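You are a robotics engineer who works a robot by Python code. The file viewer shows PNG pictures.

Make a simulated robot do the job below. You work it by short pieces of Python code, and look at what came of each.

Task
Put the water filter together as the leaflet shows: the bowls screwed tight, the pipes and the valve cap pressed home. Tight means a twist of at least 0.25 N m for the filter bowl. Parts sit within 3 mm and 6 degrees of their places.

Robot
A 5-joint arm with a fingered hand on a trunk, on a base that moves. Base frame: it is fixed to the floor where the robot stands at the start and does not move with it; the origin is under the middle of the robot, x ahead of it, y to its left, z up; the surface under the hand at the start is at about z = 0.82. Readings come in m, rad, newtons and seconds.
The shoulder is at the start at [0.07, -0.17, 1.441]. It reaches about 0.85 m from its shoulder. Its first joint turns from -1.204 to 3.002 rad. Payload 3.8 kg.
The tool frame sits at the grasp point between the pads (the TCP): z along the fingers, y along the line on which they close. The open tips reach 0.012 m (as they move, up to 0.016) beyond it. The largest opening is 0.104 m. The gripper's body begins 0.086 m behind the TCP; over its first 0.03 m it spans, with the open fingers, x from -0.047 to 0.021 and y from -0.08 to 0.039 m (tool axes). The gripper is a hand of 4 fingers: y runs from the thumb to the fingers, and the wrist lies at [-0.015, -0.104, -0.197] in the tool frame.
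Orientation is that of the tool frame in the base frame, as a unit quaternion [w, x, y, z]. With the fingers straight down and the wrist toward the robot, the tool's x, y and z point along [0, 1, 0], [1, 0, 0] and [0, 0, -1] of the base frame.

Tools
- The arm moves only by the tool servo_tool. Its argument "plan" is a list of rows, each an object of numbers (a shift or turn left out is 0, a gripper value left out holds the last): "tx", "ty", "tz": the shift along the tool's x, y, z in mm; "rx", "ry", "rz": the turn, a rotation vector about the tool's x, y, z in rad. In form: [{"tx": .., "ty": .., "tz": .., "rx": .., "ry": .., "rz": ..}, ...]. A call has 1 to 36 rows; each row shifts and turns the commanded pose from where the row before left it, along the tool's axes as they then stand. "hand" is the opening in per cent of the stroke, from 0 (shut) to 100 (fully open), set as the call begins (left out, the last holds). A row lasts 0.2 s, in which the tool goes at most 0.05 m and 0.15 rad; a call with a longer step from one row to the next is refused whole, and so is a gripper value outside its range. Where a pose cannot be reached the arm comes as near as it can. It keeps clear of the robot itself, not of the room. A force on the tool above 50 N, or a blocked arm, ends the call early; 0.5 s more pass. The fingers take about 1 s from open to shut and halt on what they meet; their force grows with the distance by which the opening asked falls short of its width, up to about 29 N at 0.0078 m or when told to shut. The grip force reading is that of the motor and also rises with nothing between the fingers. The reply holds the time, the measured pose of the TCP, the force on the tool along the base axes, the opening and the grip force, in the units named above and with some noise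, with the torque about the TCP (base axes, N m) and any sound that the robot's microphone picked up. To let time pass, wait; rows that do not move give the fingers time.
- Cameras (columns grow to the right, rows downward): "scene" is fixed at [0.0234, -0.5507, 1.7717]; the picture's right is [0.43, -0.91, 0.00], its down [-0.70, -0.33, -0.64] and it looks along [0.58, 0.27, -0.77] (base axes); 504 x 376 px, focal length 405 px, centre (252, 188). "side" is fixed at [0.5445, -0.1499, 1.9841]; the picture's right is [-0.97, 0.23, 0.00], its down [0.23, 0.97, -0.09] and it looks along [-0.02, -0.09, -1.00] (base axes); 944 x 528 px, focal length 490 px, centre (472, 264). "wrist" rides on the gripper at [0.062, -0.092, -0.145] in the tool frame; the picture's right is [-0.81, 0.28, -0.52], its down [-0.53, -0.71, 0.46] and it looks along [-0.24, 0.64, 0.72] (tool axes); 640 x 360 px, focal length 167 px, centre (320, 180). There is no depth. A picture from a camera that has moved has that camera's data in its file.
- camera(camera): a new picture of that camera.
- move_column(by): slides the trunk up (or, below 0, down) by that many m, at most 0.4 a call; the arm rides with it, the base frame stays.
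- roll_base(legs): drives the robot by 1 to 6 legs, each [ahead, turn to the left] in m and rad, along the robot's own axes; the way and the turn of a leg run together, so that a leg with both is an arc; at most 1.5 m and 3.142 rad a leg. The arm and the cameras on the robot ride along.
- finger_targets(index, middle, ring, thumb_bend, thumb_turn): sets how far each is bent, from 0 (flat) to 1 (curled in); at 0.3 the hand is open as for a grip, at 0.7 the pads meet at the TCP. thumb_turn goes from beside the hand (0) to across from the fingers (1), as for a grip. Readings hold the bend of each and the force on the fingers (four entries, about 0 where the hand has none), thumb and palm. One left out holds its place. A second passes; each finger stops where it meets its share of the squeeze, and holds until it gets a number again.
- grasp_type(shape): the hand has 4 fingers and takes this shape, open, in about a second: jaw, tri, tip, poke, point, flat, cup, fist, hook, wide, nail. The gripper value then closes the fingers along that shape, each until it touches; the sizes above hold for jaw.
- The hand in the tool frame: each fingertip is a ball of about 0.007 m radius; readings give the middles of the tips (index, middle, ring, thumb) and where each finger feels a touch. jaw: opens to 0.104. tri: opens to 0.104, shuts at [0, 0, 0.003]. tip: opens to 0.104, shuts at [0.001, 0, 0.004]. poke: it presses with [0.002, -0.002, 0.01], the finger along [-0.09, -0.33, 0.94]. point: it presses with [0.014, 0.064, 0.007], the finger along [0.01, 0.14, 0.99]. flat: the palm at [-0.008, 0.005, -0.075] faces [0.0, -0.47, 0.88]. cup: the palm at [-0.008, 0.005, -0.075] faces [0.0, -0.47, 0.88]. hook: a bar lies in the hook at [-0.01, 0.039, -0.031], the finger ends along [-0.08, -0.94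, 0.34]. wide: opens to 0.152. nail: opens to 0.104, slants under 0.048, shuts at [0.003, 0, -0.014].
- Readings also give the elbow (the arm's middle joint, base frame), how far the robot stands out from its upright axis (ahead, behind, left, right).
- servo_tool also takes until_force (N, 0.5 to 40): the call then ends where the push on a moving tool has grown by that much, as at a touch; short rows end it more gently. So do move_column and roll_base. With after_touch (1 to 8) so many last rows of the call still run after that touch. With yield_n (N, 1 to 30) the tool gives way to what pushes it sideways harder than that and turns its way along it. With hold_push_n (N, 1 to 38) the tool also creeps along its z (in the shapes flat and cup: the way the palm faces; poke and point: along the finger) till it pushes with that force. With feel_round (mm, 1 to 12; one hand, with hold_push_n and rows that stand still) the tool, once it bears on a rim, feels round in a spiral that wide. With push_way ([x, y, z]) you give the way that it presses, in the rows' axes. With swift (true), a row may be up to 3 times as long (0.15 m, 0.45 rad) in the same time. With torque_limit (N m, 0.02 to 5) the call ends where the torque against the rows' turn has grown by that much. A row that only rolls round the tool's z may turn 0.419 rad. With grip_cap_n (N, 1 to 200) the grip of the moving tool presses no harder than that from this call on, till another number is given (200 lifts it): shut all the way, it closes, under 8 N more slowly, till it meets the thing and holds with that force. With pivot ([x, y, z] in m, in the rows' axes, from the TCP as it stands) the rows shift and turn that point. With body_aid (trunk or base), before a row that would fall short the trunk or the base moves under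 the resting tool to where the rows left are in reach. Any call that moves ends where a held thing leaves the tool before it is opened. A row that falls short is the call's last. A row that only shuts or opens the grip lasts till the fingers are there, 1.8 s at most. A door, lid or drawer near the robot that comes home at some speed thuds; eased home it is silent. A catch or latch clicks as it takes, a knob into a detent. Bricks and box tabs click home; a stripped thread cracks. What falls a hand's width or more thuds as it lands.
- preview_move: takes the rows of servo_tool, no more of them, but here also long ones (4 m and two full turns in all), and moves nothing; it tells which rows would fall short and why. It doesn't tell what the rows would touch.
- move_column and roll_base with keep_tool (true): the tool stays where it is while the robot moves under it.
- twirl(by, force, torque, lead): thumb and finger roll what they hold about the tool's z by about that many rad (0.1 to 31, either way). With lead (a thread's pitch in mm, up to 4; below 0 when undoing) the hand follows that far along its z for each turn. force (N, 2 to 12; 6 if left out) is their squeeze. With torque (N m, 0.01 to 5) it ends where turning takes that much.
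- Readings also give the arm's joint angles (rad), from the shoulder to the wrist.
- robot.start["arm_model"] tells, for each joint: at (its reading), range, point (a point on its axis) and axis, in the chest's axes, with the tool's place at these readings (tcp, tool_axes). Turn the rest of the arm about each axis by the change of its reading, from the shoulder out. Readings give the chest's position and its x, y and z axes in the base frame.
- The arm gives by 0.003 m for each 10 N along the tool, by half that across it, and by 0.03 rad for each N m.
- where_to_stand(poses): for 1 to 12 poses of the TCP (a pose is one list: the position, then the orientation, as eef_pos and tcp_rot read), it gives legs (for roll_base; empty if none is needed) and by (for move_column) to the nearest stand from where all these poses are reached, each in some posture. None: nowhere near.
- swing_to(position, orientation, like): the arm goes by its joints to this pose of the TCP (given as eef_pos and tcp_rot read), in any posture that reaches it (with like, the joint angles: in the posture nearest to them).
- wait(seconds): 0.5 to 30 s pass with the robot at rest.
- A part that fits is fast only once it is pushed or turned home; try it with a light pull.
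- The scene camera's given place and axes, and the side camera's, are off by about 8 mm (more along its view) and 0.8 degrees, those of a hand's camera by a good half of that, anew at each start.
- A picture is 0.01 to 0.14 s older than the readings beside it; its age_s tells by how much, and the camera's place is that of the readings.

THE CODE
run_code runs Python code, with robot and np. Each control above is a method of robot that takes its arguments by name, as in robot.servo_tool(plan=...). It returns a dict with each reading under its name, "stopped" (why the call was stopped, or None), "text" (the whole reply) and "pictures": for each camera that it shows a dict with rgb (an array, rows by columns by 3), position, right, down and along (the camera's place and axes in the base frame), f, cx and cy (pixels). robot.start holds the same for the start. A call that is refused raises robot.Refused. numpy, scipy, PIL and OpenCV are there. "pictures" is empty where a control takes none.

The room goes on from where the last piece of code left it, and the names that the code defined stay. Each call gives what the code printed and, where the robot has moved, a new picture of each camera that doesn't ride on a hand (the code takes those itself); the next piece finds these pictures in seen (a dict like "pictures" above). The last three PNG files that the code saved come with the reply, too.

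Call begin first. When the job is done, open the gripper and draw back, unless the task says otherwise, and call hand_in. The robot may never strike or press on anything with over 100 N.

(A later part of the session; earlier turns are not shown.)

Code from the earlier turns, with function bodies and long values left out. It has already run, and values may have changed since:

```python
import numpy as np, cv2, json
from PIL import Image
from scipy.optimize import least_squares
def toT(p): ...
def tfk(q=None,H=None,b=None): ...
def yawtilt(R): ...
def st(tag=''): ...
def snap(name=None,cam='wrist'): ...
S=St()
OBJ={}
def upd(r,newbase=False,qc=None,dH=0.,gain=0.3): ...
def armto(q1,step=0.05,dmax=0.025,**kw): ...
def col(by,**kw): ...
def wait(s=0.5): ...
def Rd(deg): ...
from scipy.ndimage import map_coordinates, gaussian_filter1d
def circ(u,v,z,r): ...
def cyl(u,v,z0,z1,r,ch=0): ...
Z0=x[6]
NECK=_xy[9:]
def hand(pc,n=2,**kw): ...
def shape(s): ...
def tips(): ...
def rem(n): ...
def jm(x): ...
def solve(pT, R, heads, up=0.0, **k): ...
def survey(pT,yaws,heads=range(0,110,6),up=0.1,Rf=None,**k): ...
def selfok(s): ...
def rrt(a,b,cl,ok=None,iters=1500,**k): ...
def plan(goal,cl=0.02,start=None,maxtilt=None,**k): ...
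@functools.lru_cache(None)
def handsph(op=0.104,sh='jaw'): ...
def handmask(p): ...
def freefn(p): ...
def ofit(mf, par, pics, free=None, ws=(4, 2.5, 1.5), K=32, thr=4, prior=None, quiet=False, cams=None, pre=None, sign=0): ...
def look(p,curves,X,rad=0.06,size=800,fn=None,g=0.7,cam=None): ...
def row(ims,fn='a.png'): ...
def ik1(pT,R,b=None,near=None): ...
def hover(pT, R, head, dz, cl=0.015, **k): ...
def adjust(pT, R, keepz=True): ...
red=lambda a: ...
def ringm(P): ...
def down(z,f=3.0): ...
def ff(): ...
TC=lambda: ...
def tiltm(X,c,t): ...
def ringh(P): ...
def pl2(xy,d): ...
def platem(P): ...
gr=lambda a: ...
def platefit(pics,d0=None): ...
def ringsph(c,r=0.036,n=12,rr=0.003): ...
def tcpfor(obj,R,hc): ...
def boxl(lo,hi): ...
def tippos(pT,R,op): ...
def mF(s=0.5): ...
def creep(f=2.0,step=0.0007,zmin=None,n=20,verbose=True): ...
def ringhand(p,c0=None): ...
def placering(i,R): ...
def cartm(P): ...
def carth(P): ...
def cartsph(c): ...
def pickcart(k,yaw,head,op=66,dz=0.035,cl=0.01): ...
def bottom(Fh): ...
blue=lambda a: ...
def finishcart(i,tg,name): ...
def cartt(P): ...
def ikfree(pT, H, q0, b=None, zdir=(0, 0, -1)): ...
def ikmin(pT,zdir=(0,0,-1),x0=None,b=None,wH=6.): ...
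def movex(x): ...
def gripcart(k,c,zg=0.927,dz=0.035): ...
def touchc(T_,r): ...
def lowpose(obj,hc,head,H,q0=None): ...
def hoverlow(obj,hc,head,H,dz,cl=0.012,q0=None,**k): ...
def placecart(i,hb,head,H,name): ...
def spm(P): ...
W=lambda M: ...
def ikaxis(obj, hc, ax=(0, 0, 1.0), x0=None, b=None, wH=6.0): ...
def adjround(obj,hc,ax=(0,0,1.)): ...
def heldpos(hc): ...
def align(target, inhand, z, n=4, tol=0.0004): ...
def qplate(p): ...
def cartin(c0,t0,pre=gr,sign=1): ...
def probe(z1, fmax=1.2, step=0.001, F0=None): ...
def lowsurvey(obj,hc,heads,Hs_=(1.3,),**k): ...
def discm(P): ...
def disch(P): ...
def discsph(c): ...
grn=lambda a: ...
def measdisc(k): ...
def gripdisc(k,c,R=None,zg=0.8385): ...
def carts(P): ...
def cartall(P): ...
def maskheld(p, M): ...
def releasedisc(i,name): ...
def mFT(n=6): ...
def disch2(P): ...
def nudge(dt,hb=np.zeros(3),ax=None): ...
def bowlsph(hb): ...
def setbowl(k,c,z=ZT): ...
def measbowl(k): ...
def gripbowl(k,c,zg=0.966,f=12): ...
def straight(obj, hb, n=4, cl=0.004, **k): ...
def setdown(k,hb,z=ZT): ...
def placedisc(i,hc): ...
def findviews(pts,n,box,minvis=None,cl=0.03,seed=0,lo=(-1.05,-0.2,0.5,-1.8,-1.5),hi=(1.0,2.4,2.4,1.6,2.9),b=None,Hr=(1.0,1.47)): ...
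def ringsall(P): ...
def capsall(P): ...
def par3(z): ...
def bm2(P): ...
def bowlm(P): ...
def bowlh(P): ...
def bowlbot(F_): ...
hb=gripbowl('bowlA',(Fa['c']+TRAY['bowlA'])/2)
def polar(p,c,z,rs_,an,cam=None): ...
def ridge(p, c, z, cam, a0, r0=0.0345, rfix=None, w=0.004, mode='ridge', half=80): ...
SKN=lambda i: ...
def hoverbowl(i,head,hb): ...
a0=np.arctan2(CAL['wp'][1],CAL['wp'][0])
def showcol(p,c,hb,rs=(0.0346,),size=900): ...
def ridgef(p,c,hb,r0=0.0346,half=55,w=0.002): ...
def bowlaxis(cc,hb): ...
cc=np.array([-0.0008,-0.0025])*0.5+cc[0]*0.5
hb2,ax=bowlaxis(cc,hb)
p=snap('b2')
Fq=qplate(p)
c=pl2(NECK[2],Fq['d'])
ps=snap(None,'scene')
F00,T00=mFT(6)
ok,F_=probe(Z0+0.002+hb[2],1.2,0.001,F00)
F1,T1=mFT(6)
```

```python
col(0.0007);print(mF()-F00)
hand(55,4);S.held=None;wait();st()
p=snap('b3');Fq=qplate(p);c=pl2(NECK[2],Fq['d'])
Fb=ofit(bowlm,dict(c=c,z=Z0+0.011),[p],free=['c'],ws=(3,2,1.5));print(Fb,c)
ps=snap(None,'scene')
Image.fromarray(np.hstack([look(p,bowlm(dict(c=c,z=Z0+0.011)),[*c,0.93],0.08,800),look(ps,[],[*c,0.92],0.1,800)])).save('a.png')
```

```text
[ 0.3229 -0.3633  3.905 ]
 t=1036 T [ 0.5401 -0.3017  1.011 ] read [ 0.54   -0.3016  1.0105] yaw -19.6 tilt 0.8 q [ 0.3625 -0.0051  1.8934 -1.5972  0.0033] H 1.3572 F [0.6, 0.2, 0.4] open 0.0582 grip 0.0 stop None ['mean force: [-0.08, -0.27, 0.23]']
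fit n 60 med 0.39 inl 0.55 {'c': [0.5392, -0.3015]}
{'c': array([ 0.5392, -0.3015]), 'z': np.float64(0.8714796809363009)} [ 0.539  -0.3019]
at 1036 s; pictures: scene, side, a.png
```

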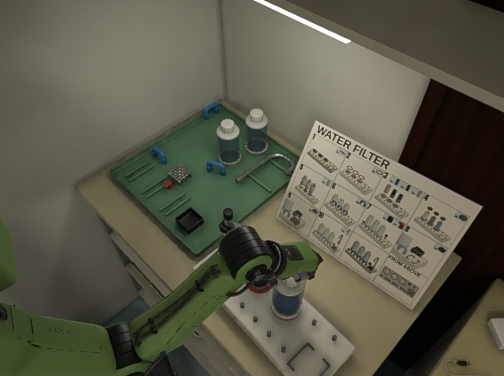

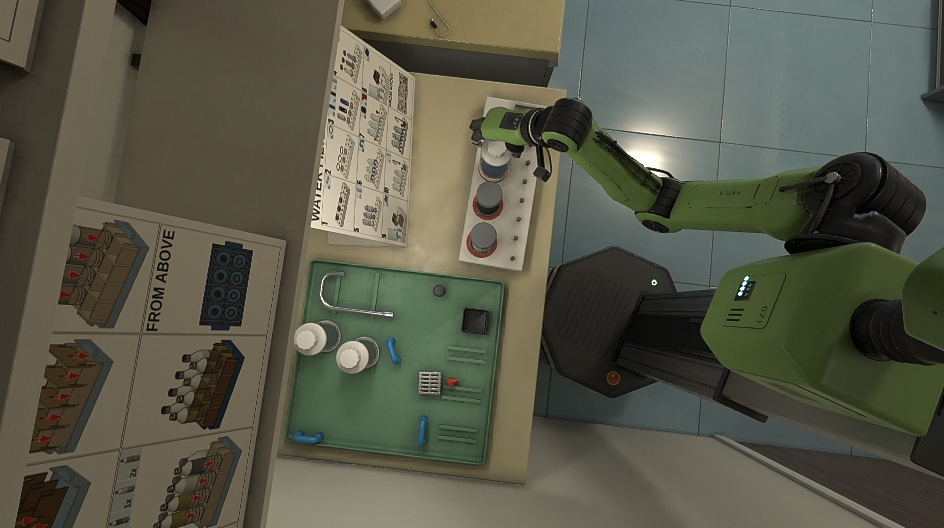

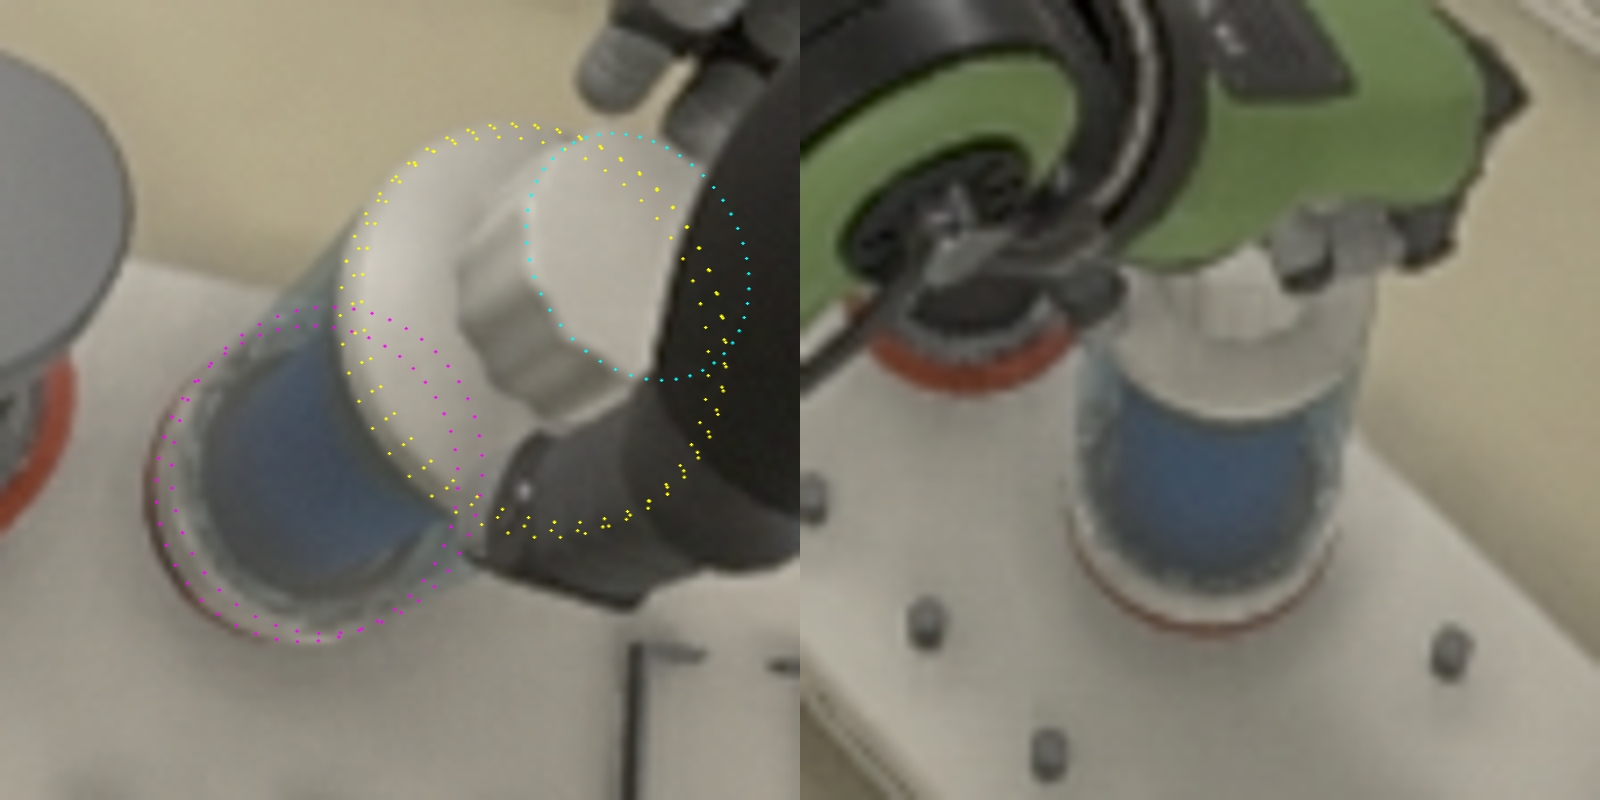

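```python
adjround([0.5395,-0.3015,Z0+0.011+0.139],[0.0005,0,0]);wait();st()
shape('tip');hand(50,4);wait();st()
pA=snap('b4')
r=robot.twirl(by=3.14,force=8,torque=0.4);print(r['text']);upd(r);st()
hand(55,4);wait();pB=snap('b5')
Image.fromarray(np.hstack([look(x,bowlm(dict(c=c,z=Z0+0.011))[:2],[*c,0.93],0.08,800) for x in (pA,pB)])).save('a.png')
```

```text
t=1038 T [ 0.5393 -0.3018  1.0104] read [ 0.5396 -0.3012  1.0102] yaw -19.2 tilt 0.0 q [ 0.3673 -0.0049  1.8854 -1.6068 -0.0066] H 1.3580 F [-0.2, -0.4, 0.4] open 0.0582 grip 0.0 stop None ['mean force: [0.31, -0.08, 0.01]']
 t=1041 T [ 0.5392 -0.3018  1.0104] read [ 0.5394 -0.3022  1.0093] yaw -19.2 tilt 0.0 q [ 0.3673 -0.0049  1.8854 -1.6068 -0.0066] H 1.3580 F [0.1, 0.2, -0.7] open 0.0516 grip 0.1 stop None ['mean force: [0.32, -0.16, -0.19]']
time_s: 1056.5
eef_pos: [0.4163, -0.4569, 1.0093]
tcp_rot: [0.0, 0.897, 0.441, 0.001]
ft_force: [0.3, -0.2, -0.2]
mean force: [-0.07, 0.07, 0.13]
torque: [-0.01, -0.02, 0.01]
opening: 0.0334
gripper_force: 0.0
shape: tip
bend: [0.54, 0.95, 0.98, 0.63, 1.0]
finger forces: [0.1, 0.1, 0.0, 0.0, 0.1, 0.0]
fingertips: [[0.0086, 0.0272, 0.0049], [-0.0092, -0.0025, -0.0514], [-0.0249, -0.0058, -0.0591], [-0.0097, -0.0269, 0.0037]]
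joint angles: [0.365, -0.005, 0.0, 1.885, 0.0, -1.602, -0.005]
elbow: [0.135, -0.2568, 1.0508]
trunk travel left (down, up): [-0.811, 0.129]
robot x, y, heading: [0.0716, 0.0144, -0.664]
stands out: [0.614, 0.272, 0.309, 0.309]
chest position: [0.0659, 0.0102, 1.3601]
chest axes: [[0.7885, -0.615, 0.0], [0.615, 0.7885, 0.0001], [-0.0001, -0.0001, 1.0]]
fingers rolled: 3.142
strokes: 6
 t=1056 T [ 0.5393 -0.3018  1.0104] read [ 0.5392 -0.3021  1.0093] yaw -19.2 tilt 0.1 q [ 0.3672 -0.0048  1.8856 -1.6064 -0.006 ] H 1.3580 F [0.3, -0.2, -0.2] open 0.0334 grip 0.0 stop None ['mean force: [-0.07, 0.07, 0.13]', 'fingers rolled: 3.142', 'strokes: 6']
at 1059 s; pictures: scene, side, a.png
```

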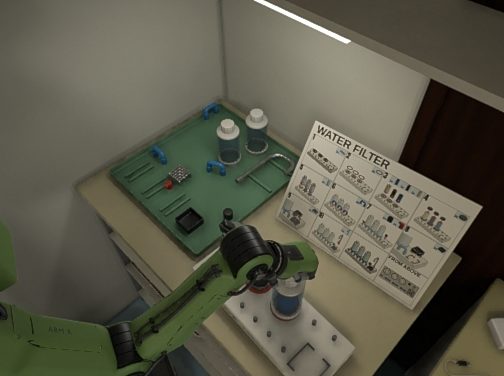

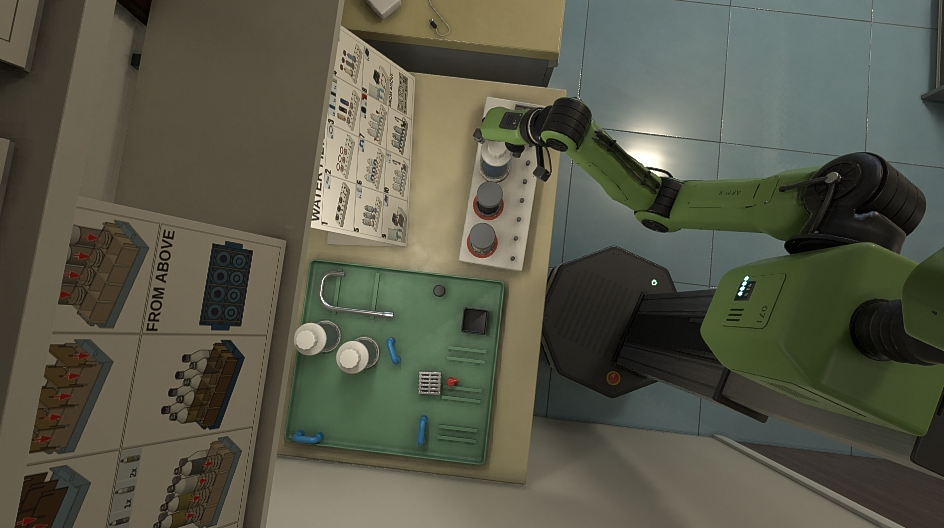

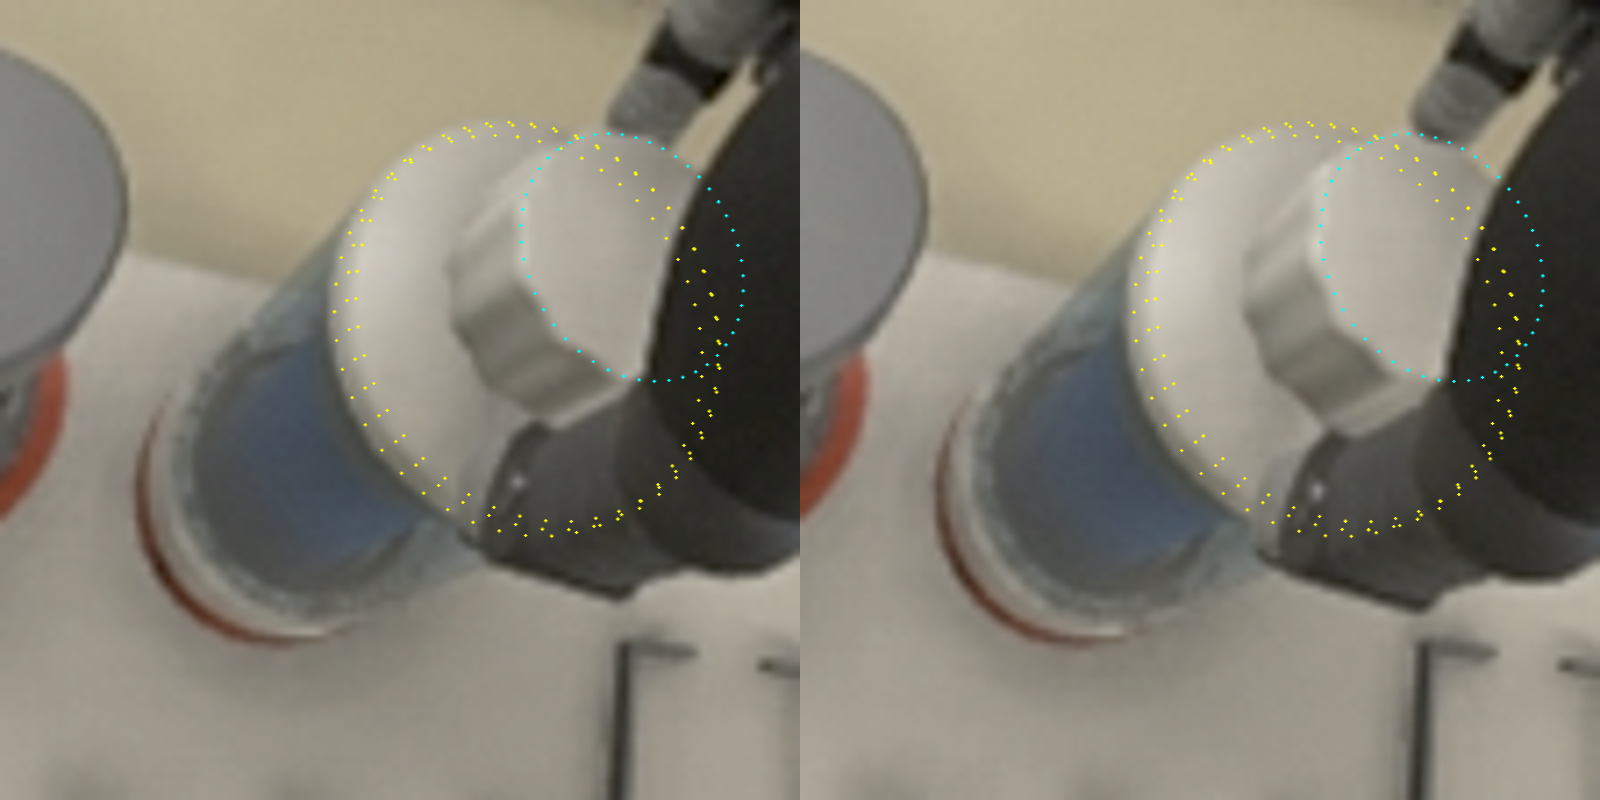

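```python
def shoulder(P): z=P['z'];return [cyl(*P['c'],z+0.1152,z+0.1217,0.0336,0.001)]
def bowlz(p,c,z0):
    a=ofit(shoulder,dict(c=np.array(c),z=z0),[p],free=['z'],ws=(3,2,1.5),quiet=True);return a['z']-Z0
print([bowlz(x,c,Z0+0.011) for x in (pA,pB)])
r=robot.twirl(by=6.28,force=8,torque=0.35,lead=2.5);print(r['text']);upd(r);st()
```

```text
[np.float64(0.00950150328188637), np.float64(0.00834573272622996)]
time_s: 1081.6
eef_pos: [0.4166, -0.4572, 1.0075]
tcp_rot: [0.0, 0.897, 0.441, 0.001]
ft_force: [-0.5, 0.1, -1.0]
mean force: [0.37, -0.51, 0.08]
torque: [-0.03, -0.03, 0.01]
opening: 0.0387
gripper_force: 0.0
shape: tip
bend: [0.54, 0.95, 0.97, 0.58, 1.0]
finger forces: [0.0, 0.0, 0.0, 0.0, 0.0, 0.1]
fingertips: [[0.0072, 0.0274, 0.0035], [-0.0092, -0.0041, -0.0507], [-0.0247, -0.0061, -0.0585], [-0.0079, -0.0294, 0.003]]
joint angles: [0.361, -0.005, 0.0, 1.88, 0.0, -1.593, -0.005]
elbow: [0.1335, -0.2567, 1.0528]
trunk travel left (down, up): [-0.811, 0.129]
robot x, y, heading: [0.0716, 0.0144, -0.664]
stands out: [0.614, 0.272, 0.309, 0.309]
chest position: [0.0659, 0.0102, 1.3601]
chest axes: [[0.7884, -0.6151, 0.0], [0.6151, 0.7884, 0.0001], [-0.0001, -0.0001, 1.0]]
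fingers rolled: 6.248
strokes: 10
 t=1082 T [ 0.5394 -0.3019  1.0097] read [ 0.5396 -0.3023  1.0075] yaw -19.2 tilt 0.1 q [ 0.3662 -0.0047  1.8843 -1.6039 -0.0056] H 1.3580 F [-0.5, 0.1, -1.0] open 0.0387 grip 0.0 stop None ['mean force: [0.37, -0.51, 0.08]', 'fingers rolled: 6.248', 'strokes: 10']
at 1082 s; pictures: scene, side
```

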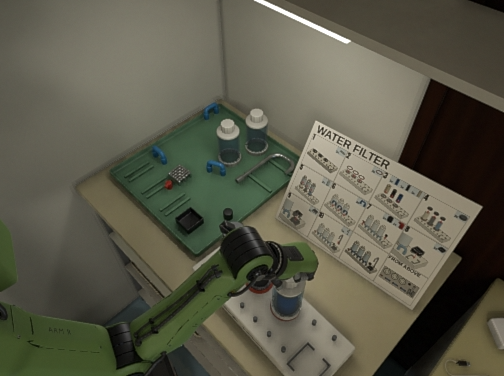

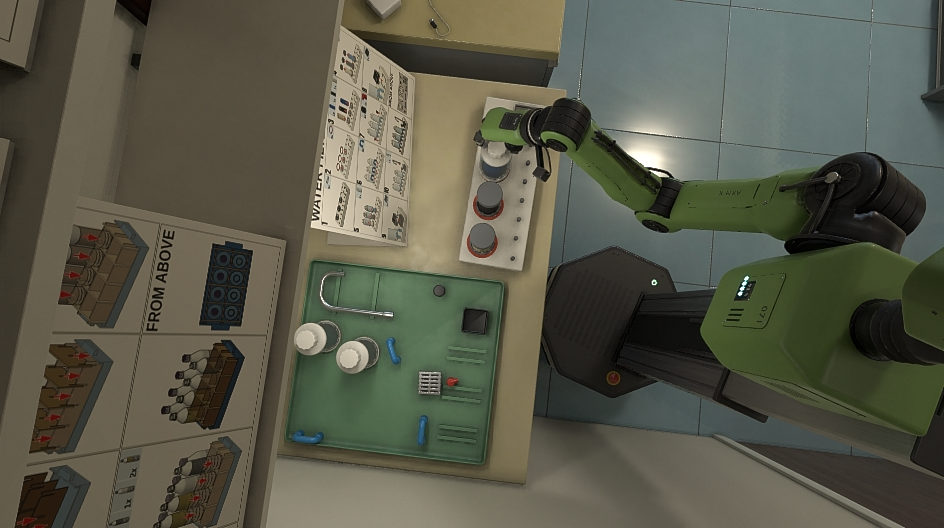

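```python
hand(55,4)
for _ in range(8): wait()
st();pC=snap('b6');print([bowlz(x,c,Z0+0.008) for x in (pA,pB,pC)])
Image.fromarray(np.hstack([look(x,bowlm(dict(c=c,z=Z0+0.0095))[:2],[*c,0.93],0.08,800) for x in (pA,pC)])).save('a.png')
```

```text
t=1087 T [ 0.5393 -0.3019  1.0097] read [ 0.5398 -0.3023  1.0075] yaw -19.2 tilt 0.1 q [ 0.3662 -0.0047  1.8843 -1.6039 -0.0056] H 1.3580 F [-0.1, 1.0, 0.0] open 0.0566 grip 0.1 stop None ['mean force: [-0.33, 0.34, 0.54]']
[np.float64(0.00950151476900618), np.float64(0.008343040549907754), np.float64(0.0065384533060935945)]
at 1087 s; pictures: scene, side, a.png
```

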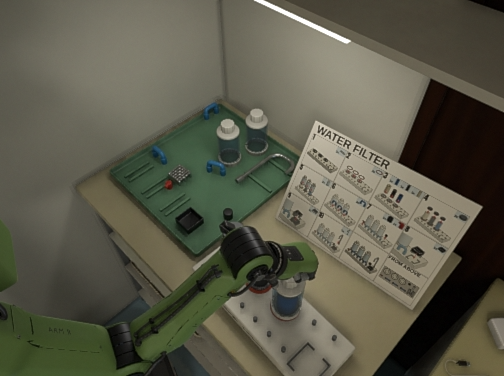

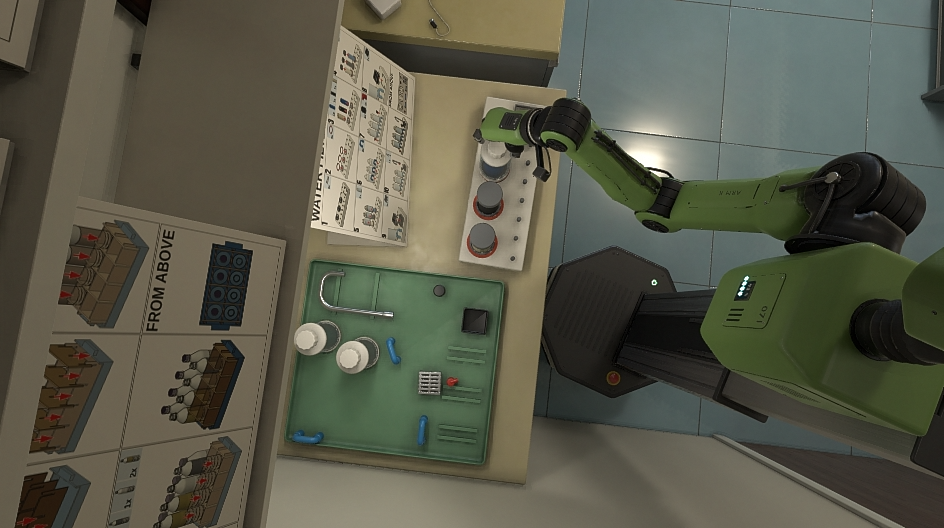

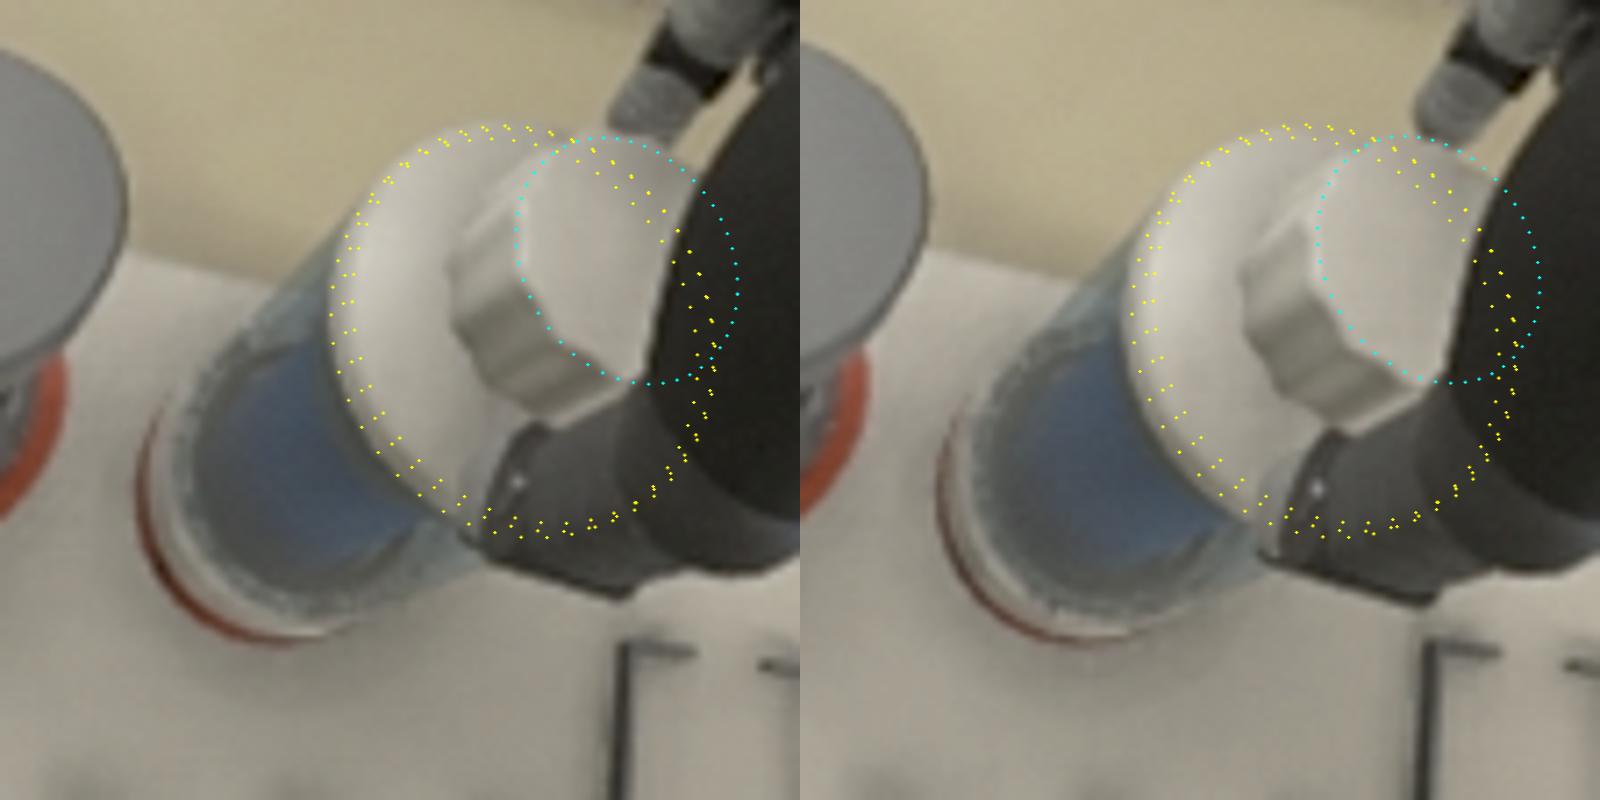

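```python
def sync(n=5):
    Q=[];P=[]
    for _ in range(n):
        r=wait(0.5);j=np.array(r['joint angles'],float);Q.append(j[[0,1,3,5,6]]);P.append(toT(r['eef_pos']))
    S.q=np.mean(Q,0);P=np.mean(P,0);return (P-tfk()[0])
print(sync());st()
pC=snap('b6');print(bowlz(pC,c,Z0+0.005))
r=robot.twirl(by=6.28,force=10,torque=0.35,lead=3);print(r['text']);upd(r);st()
```

```text
[ 0.0004 -0.0006  0.0007]
 t=1090 T [ 0.5394 -0.3016  1.0068] read [ 0.5398 -0.3023  1.0075] yaw -19.2 tilt 0.2 q [ 0.361 -0.005  1.88  -1.593 -0.005] H 1.3580 F [0.3, 0.6, -0.3] open 0.0566 grip 0.2 stop None ['mean force: [0.19, -0.14, -0.21]']
0.00319125333318937
time_s: 1116.8
eef_pos: [0.4176, -0.4566, 1.0044]
tcp_rot: [0.0, 0.897, 0.442, 0.002]
ft_force: [0.3, 0.4, -1.1]
mean force: [-0.06, 0.23, 0.16]
torque: [-0.01, -0.01, 0.04]
opening: 0.0353
gripper_force: 10.0
shape: tip
bend: [0.57, 1.0, 1.0, 0.56, 1.0]
finger forces: [8.9, 0.0, 0.0, 0.1, 9.2, 0.0]
fingertips: [[0.0001, 0.0222, 0.0037], [-0.0078, -0.0032, -0.0593], [-0.0249, -0.0054, -0.0649], [-0.0002, -0.0263, 0.0021]]
touch: [[-0.0005, 0.0192, 0.0038], -, -, [0.0003, -0.02, 0.003]]
joint angles: [0.358, -0.007, 0.0, 1.874, 0.0, -1.585, -0.007]
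elbow: [0.133, -0.2578, 1.0503]
trunk travel left (down, up): [-0.811, 0.129]
robot x, y, heading: [0.0716, 0.0144, -0.664]
stands out: [0.612, 0.272, 0.309, 0.309]
chest position: [0.0659, 0.0102, 1.3601]
chest axes: [[0.7885, -0.6151, 0.0], [0.6151, 0.7885, 0.0001], [-0.0001, -0.0001, 1.0]]
fingers rolled: 5.55
strokes: 9
stopped: the wrist has no room to roll
 t=1117 T [ 0.5402 -0.3011  1.0053] read [ 0.5404 -0.3014  1.0044] yaw -19.1 tilt 0.2 q [ 0.3604 -0.0067  1.8749 -1.5881 -0.0062] H 1.3580 F [0.3, 0.4, -1.1] open 0.0353 grip 10.0 stop the wrist has no room to roll ['mean force: [-0.06, 0.23, 0.16]', 'touch: [[-0.0005, 0.0192, 0.0038], -, -, [0.0003, -0.02, 0.003]]', 'fingers rolled: 5.55', 'strokes: 9', 'stopped: the wrist has no room to roll']
at 1117 s; pictures: scene, side
```

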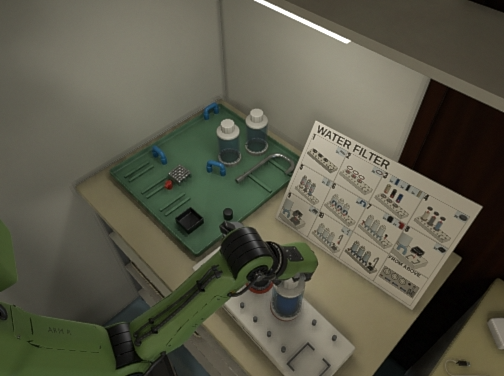

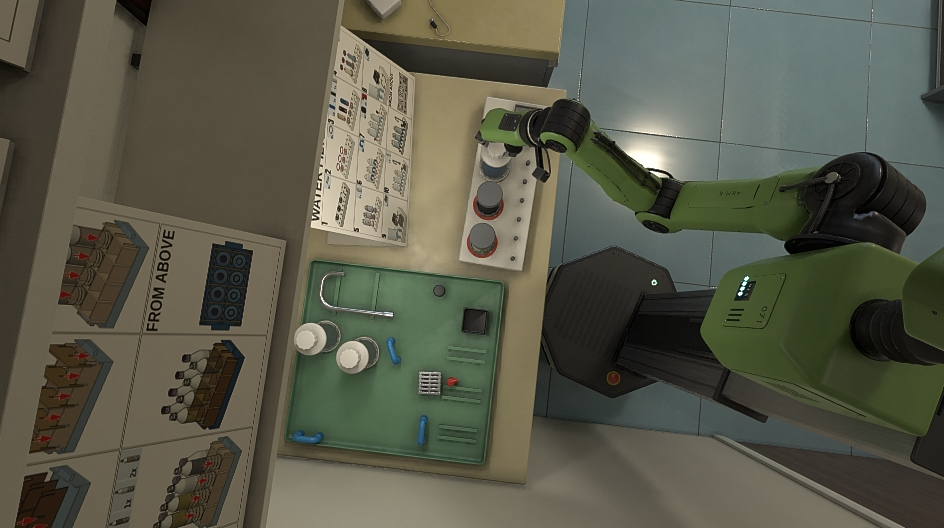

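```python
hand(55,4,grip_cap_n=30);print(sync());st()
pD=snap('b7');Fq=qplate(pD);print(Fq);print(bowlz(pD,pl2(NECK[2],Fq['d']),Z0+0.002),bowlz(pD,c,Z0+0.002))
r=robot.twirl(by=1.0,force=12,torque=0.28);print(r['text'].split('chest axes')[1]);upd(r);st()
hand(55,4);sync(3);pE=snap('b8');print(bowlz(pE,c,Z0+0.002))
Image.fromarray(np.hstack([look(x,[],[*c,0.93],0.08,800) for x in (pD,pE)])).save('a.png')
```

```text
[ 0.0006 -0.0008  0.0002]
 t=1121 T [ 0.5398 -0.3009  1.0041] read [ 0.5404 -0.3016  1.0043] yaw -19.2 tilt 0.2 q [ 0.358 -0.007  1.874 -1.585 -0.005] H 1.3580 F [-0.1, 0.4, 0.5] open 0.0567 grip 0.0 stop None ['mean force: [0.01, -0.06, 0.24]']
{'d': array([-0.    ,  0.0011, -0.0009]), 'dz': np.float64(-0.00059157413425579)}
0.0019058726195343434 0.0008290221100131223
: [[0.7885, -0.6151, 0.0], [0.6151, 0.7885, -0.0001], [0.0001, 0.0, 1.0]]
fingers rolled: 0.349
strokes: 2
stopped: it turns too hard, or the strokes slip, at about 0.06 N m
 t=1159 T [ 0.5416 -0.2959  1.0059] read [ 0.5417 -0.2963  1.0053] yaw -15.8 tilt 1.3 q [ 0.363  -0.0223  1.8743 -1.5898 -0.0714] H 1.3580 F [0.0, 0.0, -0.6] open 0.0567 grip 0.1 stop it turns too hard, or the strokes slip, at about 0.06 N m ['fingers rolled: 0.349', 'strokes: 2', 'stopped: it turns too hard, or the strokes slip, at about 0.06 N m']
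0.0007504420665038758
at 1161 s; pictures: scene, side, a.png
```

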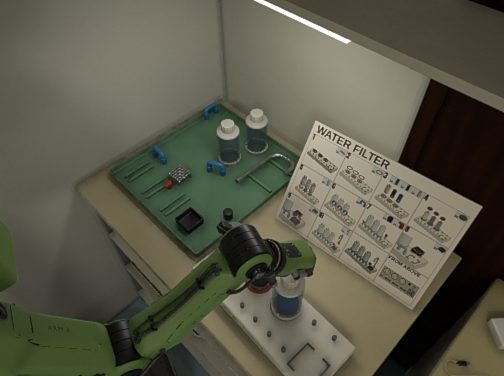

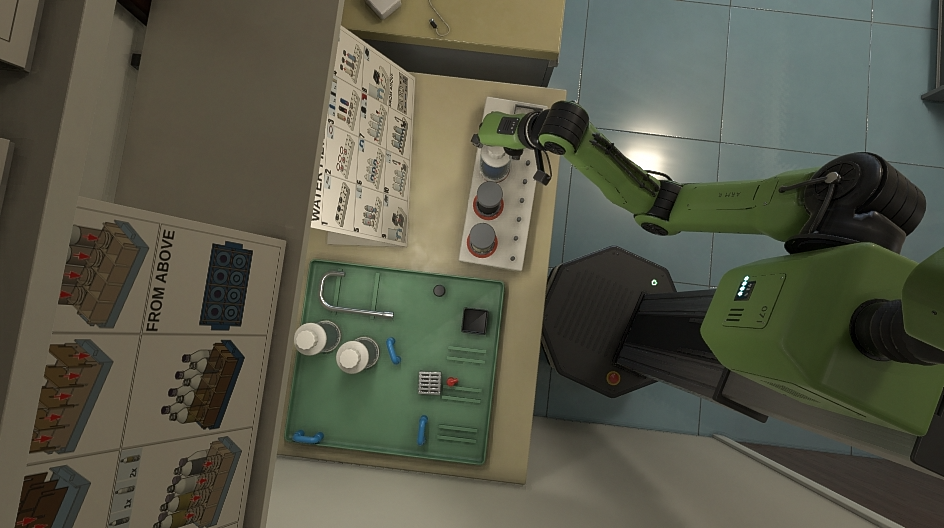

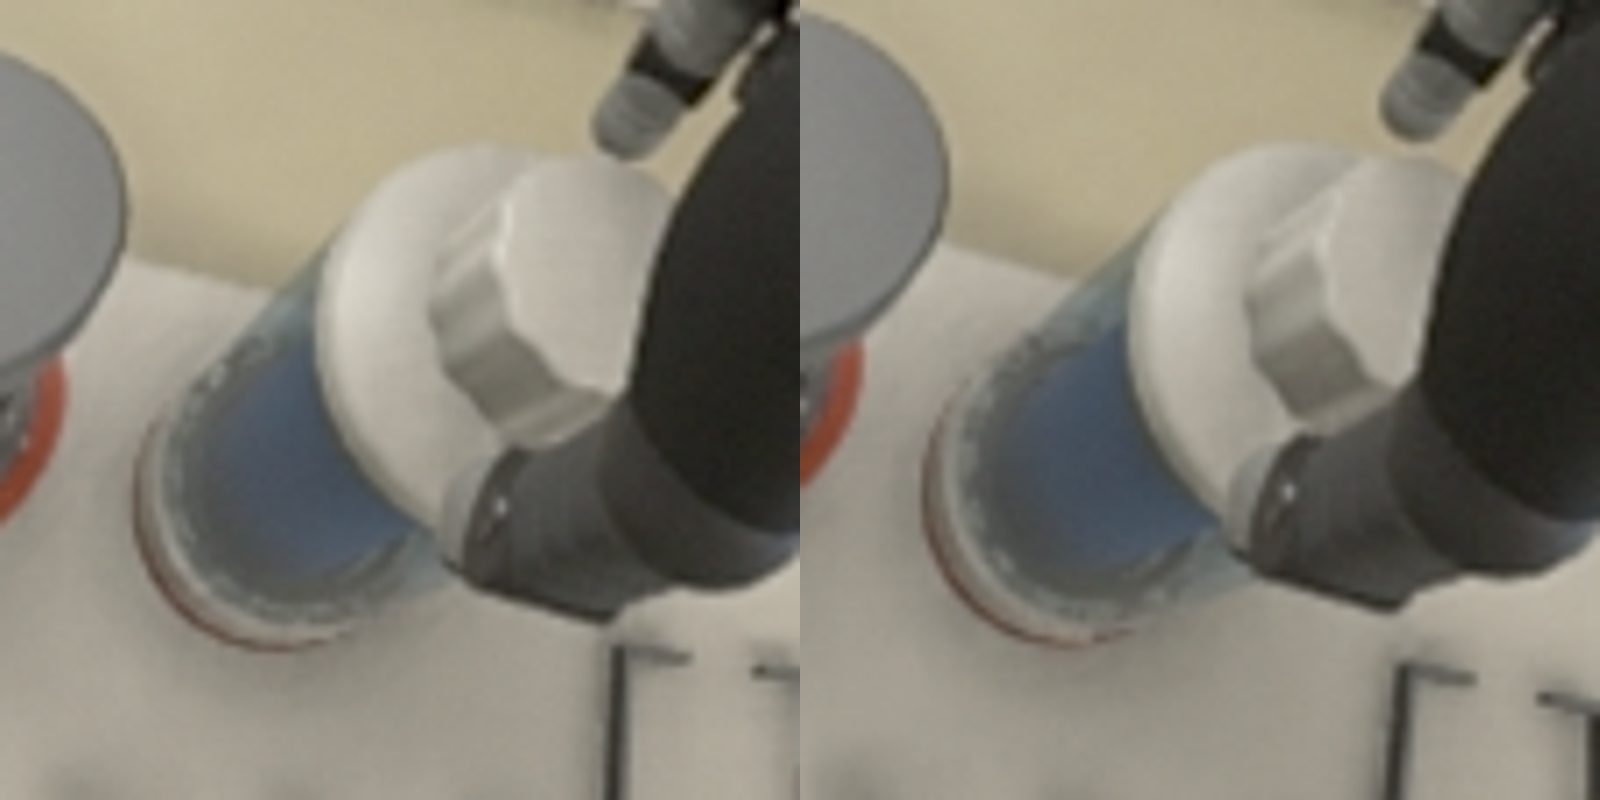

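```python
col(0.04);print(sync());st();p=snap('b9');Fq=qplate(p);print(Fq)
for k in ('cblue','cblue:cap'): rem(k) if k in OBJ else None
setbowl('b2',NECK[2],Z0+0.0025)
zk=Z0+0.0025+0.139
# trunk height needed for each yaw, elbow-high family
for h in (0,10,20,30):
    out=[]
    for y in range(-90,91,10):
        L=[l for l in solve([*NECK[2],zk],Rd(y),[h],0.0,op=0.056,sh='tri',skip=('b2','b2k')) if l[2][1]>0.9]
        for l in L: out.append('%d:%.3f(%.2f)'%(y,l[2][5],l[0]))
    print(h,' '.join(out))
```

```text
[-0.0003 -0.0006 -0.0014]
 t=1165 T [ 0.5424 -0.2957  1.0456] read [ 0.5424 -0.2964  1.0445] yaw -15.9 tilt 1.2 q [ 0.3626 -0.023   1.873  -1.587  -0.07  ] H 1.3980 F [0.0, -0.9, -0.6] open 0.0568 grip 0.0 stop None ['mean force: [-0.23, 0.22, -0.18]']
{'d': array([ 0.0007,  0.0007, -0.0002]), 'dz': np.float64(0.0007254325328014804)}
(pT, yaws, heads=range(0, 110, 6), up=0.1, Rf=None, **k)
0 -10:1.367(0.06) 0:1.340(0.06) 10:1.326(0.05) 20:1.316(0.05) 30:1.306(0.04) 40:1.293(0.04) 50:1.276(0.03) 60:1.253(0.03) 70:0.977(0.03) 70:1.224(0.03) 80:1.040(0.03) 80:1.182(0.03)
10 -10:1.406(0.06) 0:1.400(0.06) 10:1.400(0.05) 20:1.400(0.05) 30:1.398(0.04) 40:1.393(0.04) 50:1.385(0.03) 60:1.375(0.03) 70:0.805(0.03) 70:1.364(0.03) 80:0.835(0.03) 80:1.353(0.03) 90:0.860(0.03) 90:1.343(0.03)
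20 -10:1.454(0.06) 0:1.463(0.06) 10:1.469(0.05) 20:1.470(0.05) 30:1.467(0.04) 40:1.461(0.04) 50:1.453(0.03) 60:1.443(0.03) 70:1.432(0.03) 80:1.422(0.03)
30 70:1.478(0.03)
at 1165 s; pictures: scene, side
```

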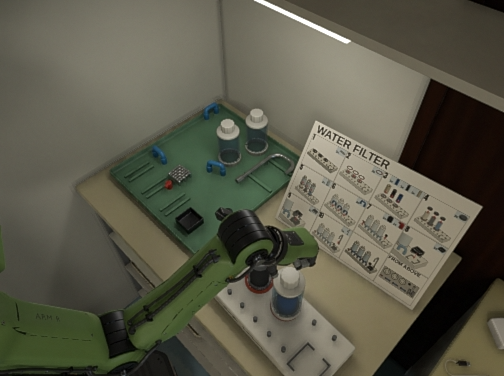

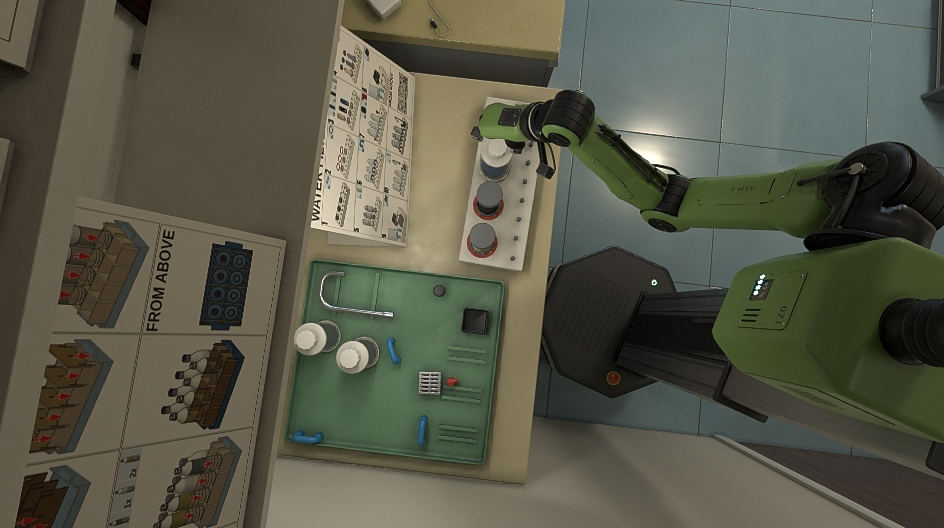

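```python
shape('tri');hand(55,3)
adjround([*NECK[2],1.05],[0,0,0]);wait();st();print(sync());st()
for h in (9,10,11,12,13):
    out=[]
    for y in range(-10,41,5):
        L=[l for l in solve([*NECK[2],zk],Rd(y),[h],0.0,op=0.056,sh='tri',skip=('b2','b2k')) if l[2][1]>0.9]
        for l in L: out.append('%d:%.4f'%(y,l[2][5]))
    print(h,' '.join(out),L[0][2].round(2))
```

```text
 t=1170 T [ 0.5388 -0.3024  1.0502] read [ 0.5385 -0.3035  1.051 ] yaw -19.1 tilt 0.1 q [ 0.3653 -0.0042  1.8822 -1.604  -0.008 ] H 1.3997 F [1.1, -0.2, 0.1] open 0.0562 grip 0.0 stop None ['mean force: [-0.39, -0.29, 0.16]']
[-0.0003 -0.0002 -0.0011]
 t=1172 T [ 0.5389 -0.3032  1.0521] read [ 0.5386 -0.3034  1.051 ] yaw -19.0 tilt 0.4 q [ 0.372 -0.003  1.881 -1.614 -0.01 ] H 1.3997 F [-0.6, 0.1, 0.0] open 0.0562 grip 0.0 stop None ['mean force: [0.2, -0.21, -0.1]']
9 -10:1.4021 -5:1.3966 0:1.3941 5:1.3933 10:1.3932 15:1.3931 20:1.3927 25:1.3918 30:1.3902 35:1.3879 40:1.3848 [-0.89  1.88  1.76  0.14  1.44  1.38 -0.16]
10 -10:1.4060 -5:1.4015 0:1.3999 5:1.3996 10:1.4000 15:1.4002 20:1.4001 25:1.3994 30:1.3979 35:1.3957 40:1.3928 [-0.9   1.84  1.75  0.14  1.43  1.39 -0.15]
11 -10:1.4099 -5:1.4065 0:1.4056 5:1.4060 10:1.4067 15:1.4073 20:1.4074 25:1.4068 30:1.4054 35:1.4033 40:1.4005 [-0.91  1.81  1.74  0.14  1.41  1.4  -0.13]
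12 -10:1.4140 -5:1.4115 0:1.4114 5:1.4124 10:1.4135 15:1.4143 20:1.4145 25:1.4140 30:1.4128 35:1.4107 40:1.4079 [-0.92  1.78  1.73  0.14  1.39  1.41 -0.11]
13 -10:1.4181 -5:1.4167 0:1.4173 5:1.4188 10:1.4203 15:1.4213 20:1.4216 25:1.4212 30:1.4199 35:1.4179 40:1.4151 [-0.93  1.75  1.72  0.14  1.37  1.42 -0.09]
at 1172 s; pictures: scene, side
```

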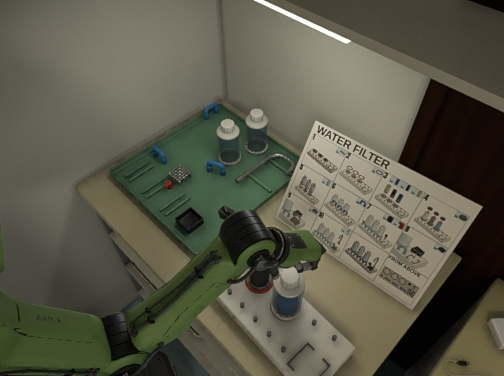

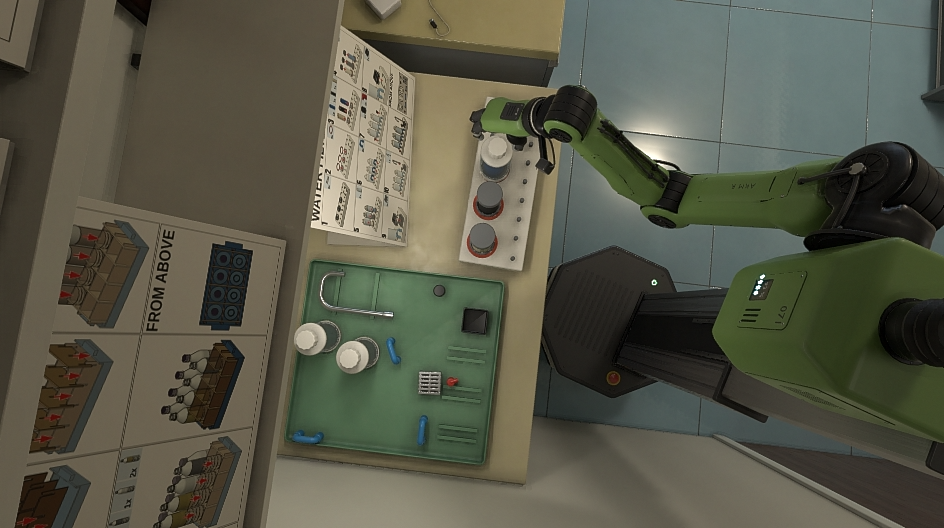

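```python
col(0.06)
ok=hover(np.r_[NECK[2],zk],Rd(26),10.3,0.05,0.02);wait();st();print(ok)
p=snap('t1');Fq=qplate(p);c=pl2(NECK[2],Fq['d']);print(Fq,c)
Fb=ofit(bowlm,dict(c=c,z=Z0+0.0025),[p],free=['c'],ws=(3,2,1.5));print(Fb)
Image.fromarray(look(p,bowlm(dict(c=c,z=Z0+0.0025))+platem(Fq),[*c,0.93],0.13,900)).save('a.png')
```

```text
 t=1189 T [ 0.539  -0.3017  1.0517] read [ 0.5378 -0.3025  1.0509] yaw 26.0 tilt 0.0 q [-0.9027  1.8088  1.8424 -0.1024  1.5897] H 1.4499 F [-0.3, -0.5, 0.6] open 0.0562 grip 0.1 stop None ['mean force: [0.08, 0.15, 0.11]']
True
{'d': array([0.0012, 0.0002, 0.0034]), 'dz': np.float64(0.0005912372199494337)} [ 0.5403 -0.3017]
fit n 75 med 0.48 inl 0.51 {'c': [0.5409, -0.3019]}
{'c': array([ 0.5409, -0.3019]), 'z': np.float64(0.8629796809363008)}
at 1189 s; pictures: scene, side, a.png
```

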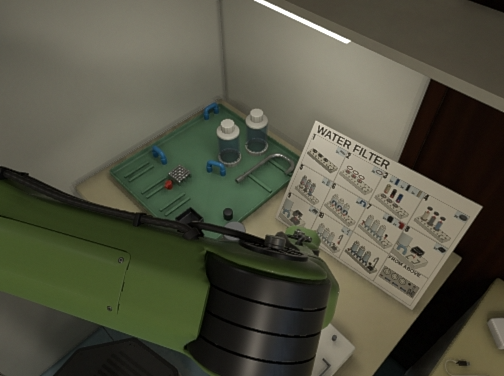

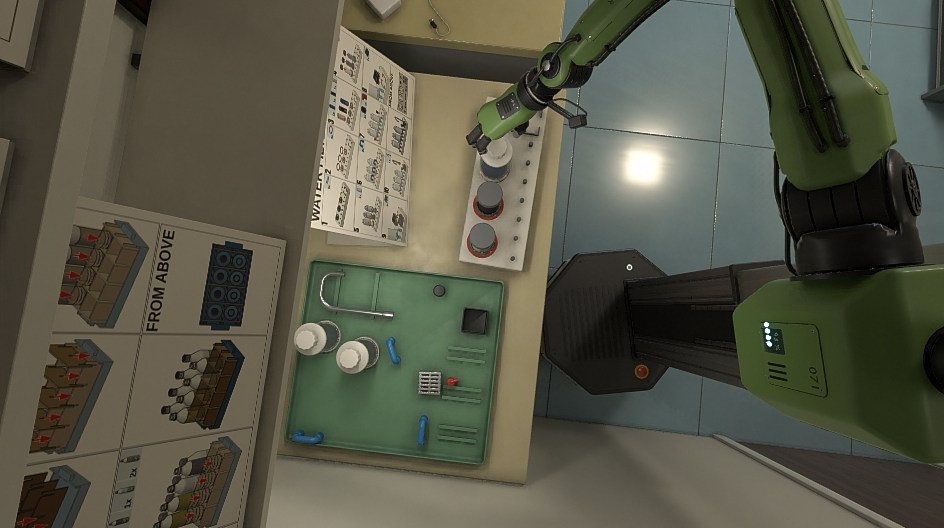

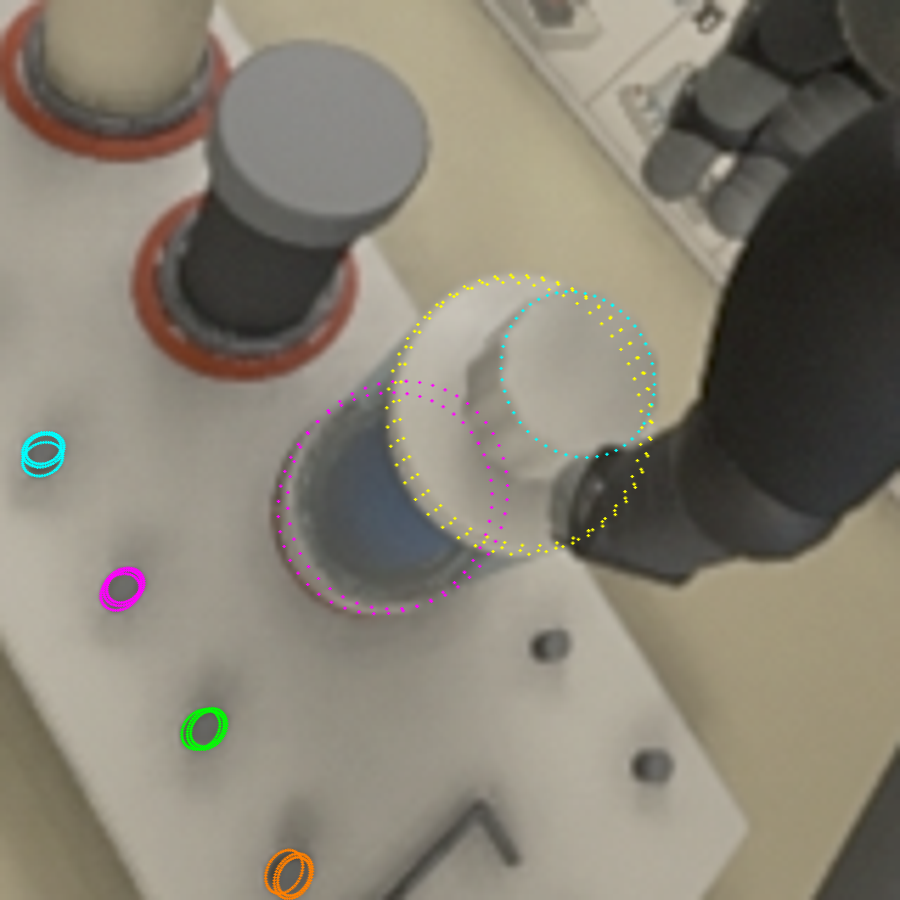

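```python
def yawnow(): return yawtilt(tfk()[1])[0]
def turnknob(c,y1,tmax,T0,F0_,hc=np.zeros(3),step=1.0,fl=7):
    y=yawnow();z=tfk()[0][2];log=[]
    while y>y1+0.1:
        y-=step;x=ik1(tcpfor([*c,z],Rd(y),hc),Rd(y));armto(x[:5],step=0.02,dmax=0.008)
        Fm,Tm=mFT(1);t=Tm[2]-T0[2];df=Fm-F0_;log.append('%.0f:%.2f'%(y,t))
        if t>tmax-0.03:
            Fm,Tm=mFT(4);t=Tm[2]-T0[2];log.append('(%.3f)'%t)
            if t>tmax: break
        if np.linalg.norm(df[:2])>fl or abs(df[2])>10: log.append('FORCE');break
    print(' '.join(log),'F',df.round(1),'T',(Tm-T0).round(2),S.r['touch'],S.r['gripper_force']);return t
c=(c+Fb['c'])/2
adjust(np.r_[c,tfk()[0][2]],Rd(26));r=down(zk-0.001,4);F00,T00=mFT(6);print(F00,T00)
hand(0,4,grip_cap_n=30);wait(1);st();print(mFT(4),S.r['finger forces'])
t=turnknob(c,0,0.36,T00,F00);st()
```

```text
[-0.0897 -0.1212 -0.08  ] [ 0.0121  0.0111 -0.0033]
 t=1200 T [ 0.5402 -0.302   1.0009] read [ 0.5381 -0.3027  1.0008] yaw 25.9 tilt 0.1 q [-0.9018  1.8124  1.84   -0.1002  1.5937] H 1.3982 F [-1.1, 0.4, 1.5] open 0.0283 grip 29.2 stop None ['mean force: [-0.73, 0.85, 0.61]', 'touch: [[0.0076, 0.0193, 0.0031], [-0.0077, 0.0177, 0.0043], -, [0.0001, -0.0192, 0.0028]]']
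(array([-1.5297,  0.1551,  0.265 ]), array([ 0.004 ,  0.0198, -0.0025])) [13.9, 11.1, 0.1, 0.0, 27.4, 0.1]
25:-0.01 24:0.02 23:-0.03 22:0.05 21:0.18 20:0.24 19:0.41 (0.451) F [-4.7  0.3  1.1] T [-0.02  0.05  0.45] [[0.0085, 0.0173, 0.0043], [-0.0067, 0.0178, 0.0031], None, [0.0005, -0.0197, 0.0028]] 29.2
 t=1212 T [ 0.5404 -0.3017  1.0005] read [ 0.5396 -0.302   1.0005] yaw 19.1 tilt 0.1 q [-0.9081  1.8201  1.8812 -0.2134  1.6965] H 1.3982 F [-4.7, 1.3, 0.3] open 0.0262 grip 29.2 stop None ['mean force: [-4.97, 0.83, 0.97]', 'touch: [[0.0085, 0.0173, 0.0043], [-0.0067, 0.0178, 0.0031], -, [0.0005, -0.0197, 0.0028]]']
at 1212 s; pictures: scene, side
```

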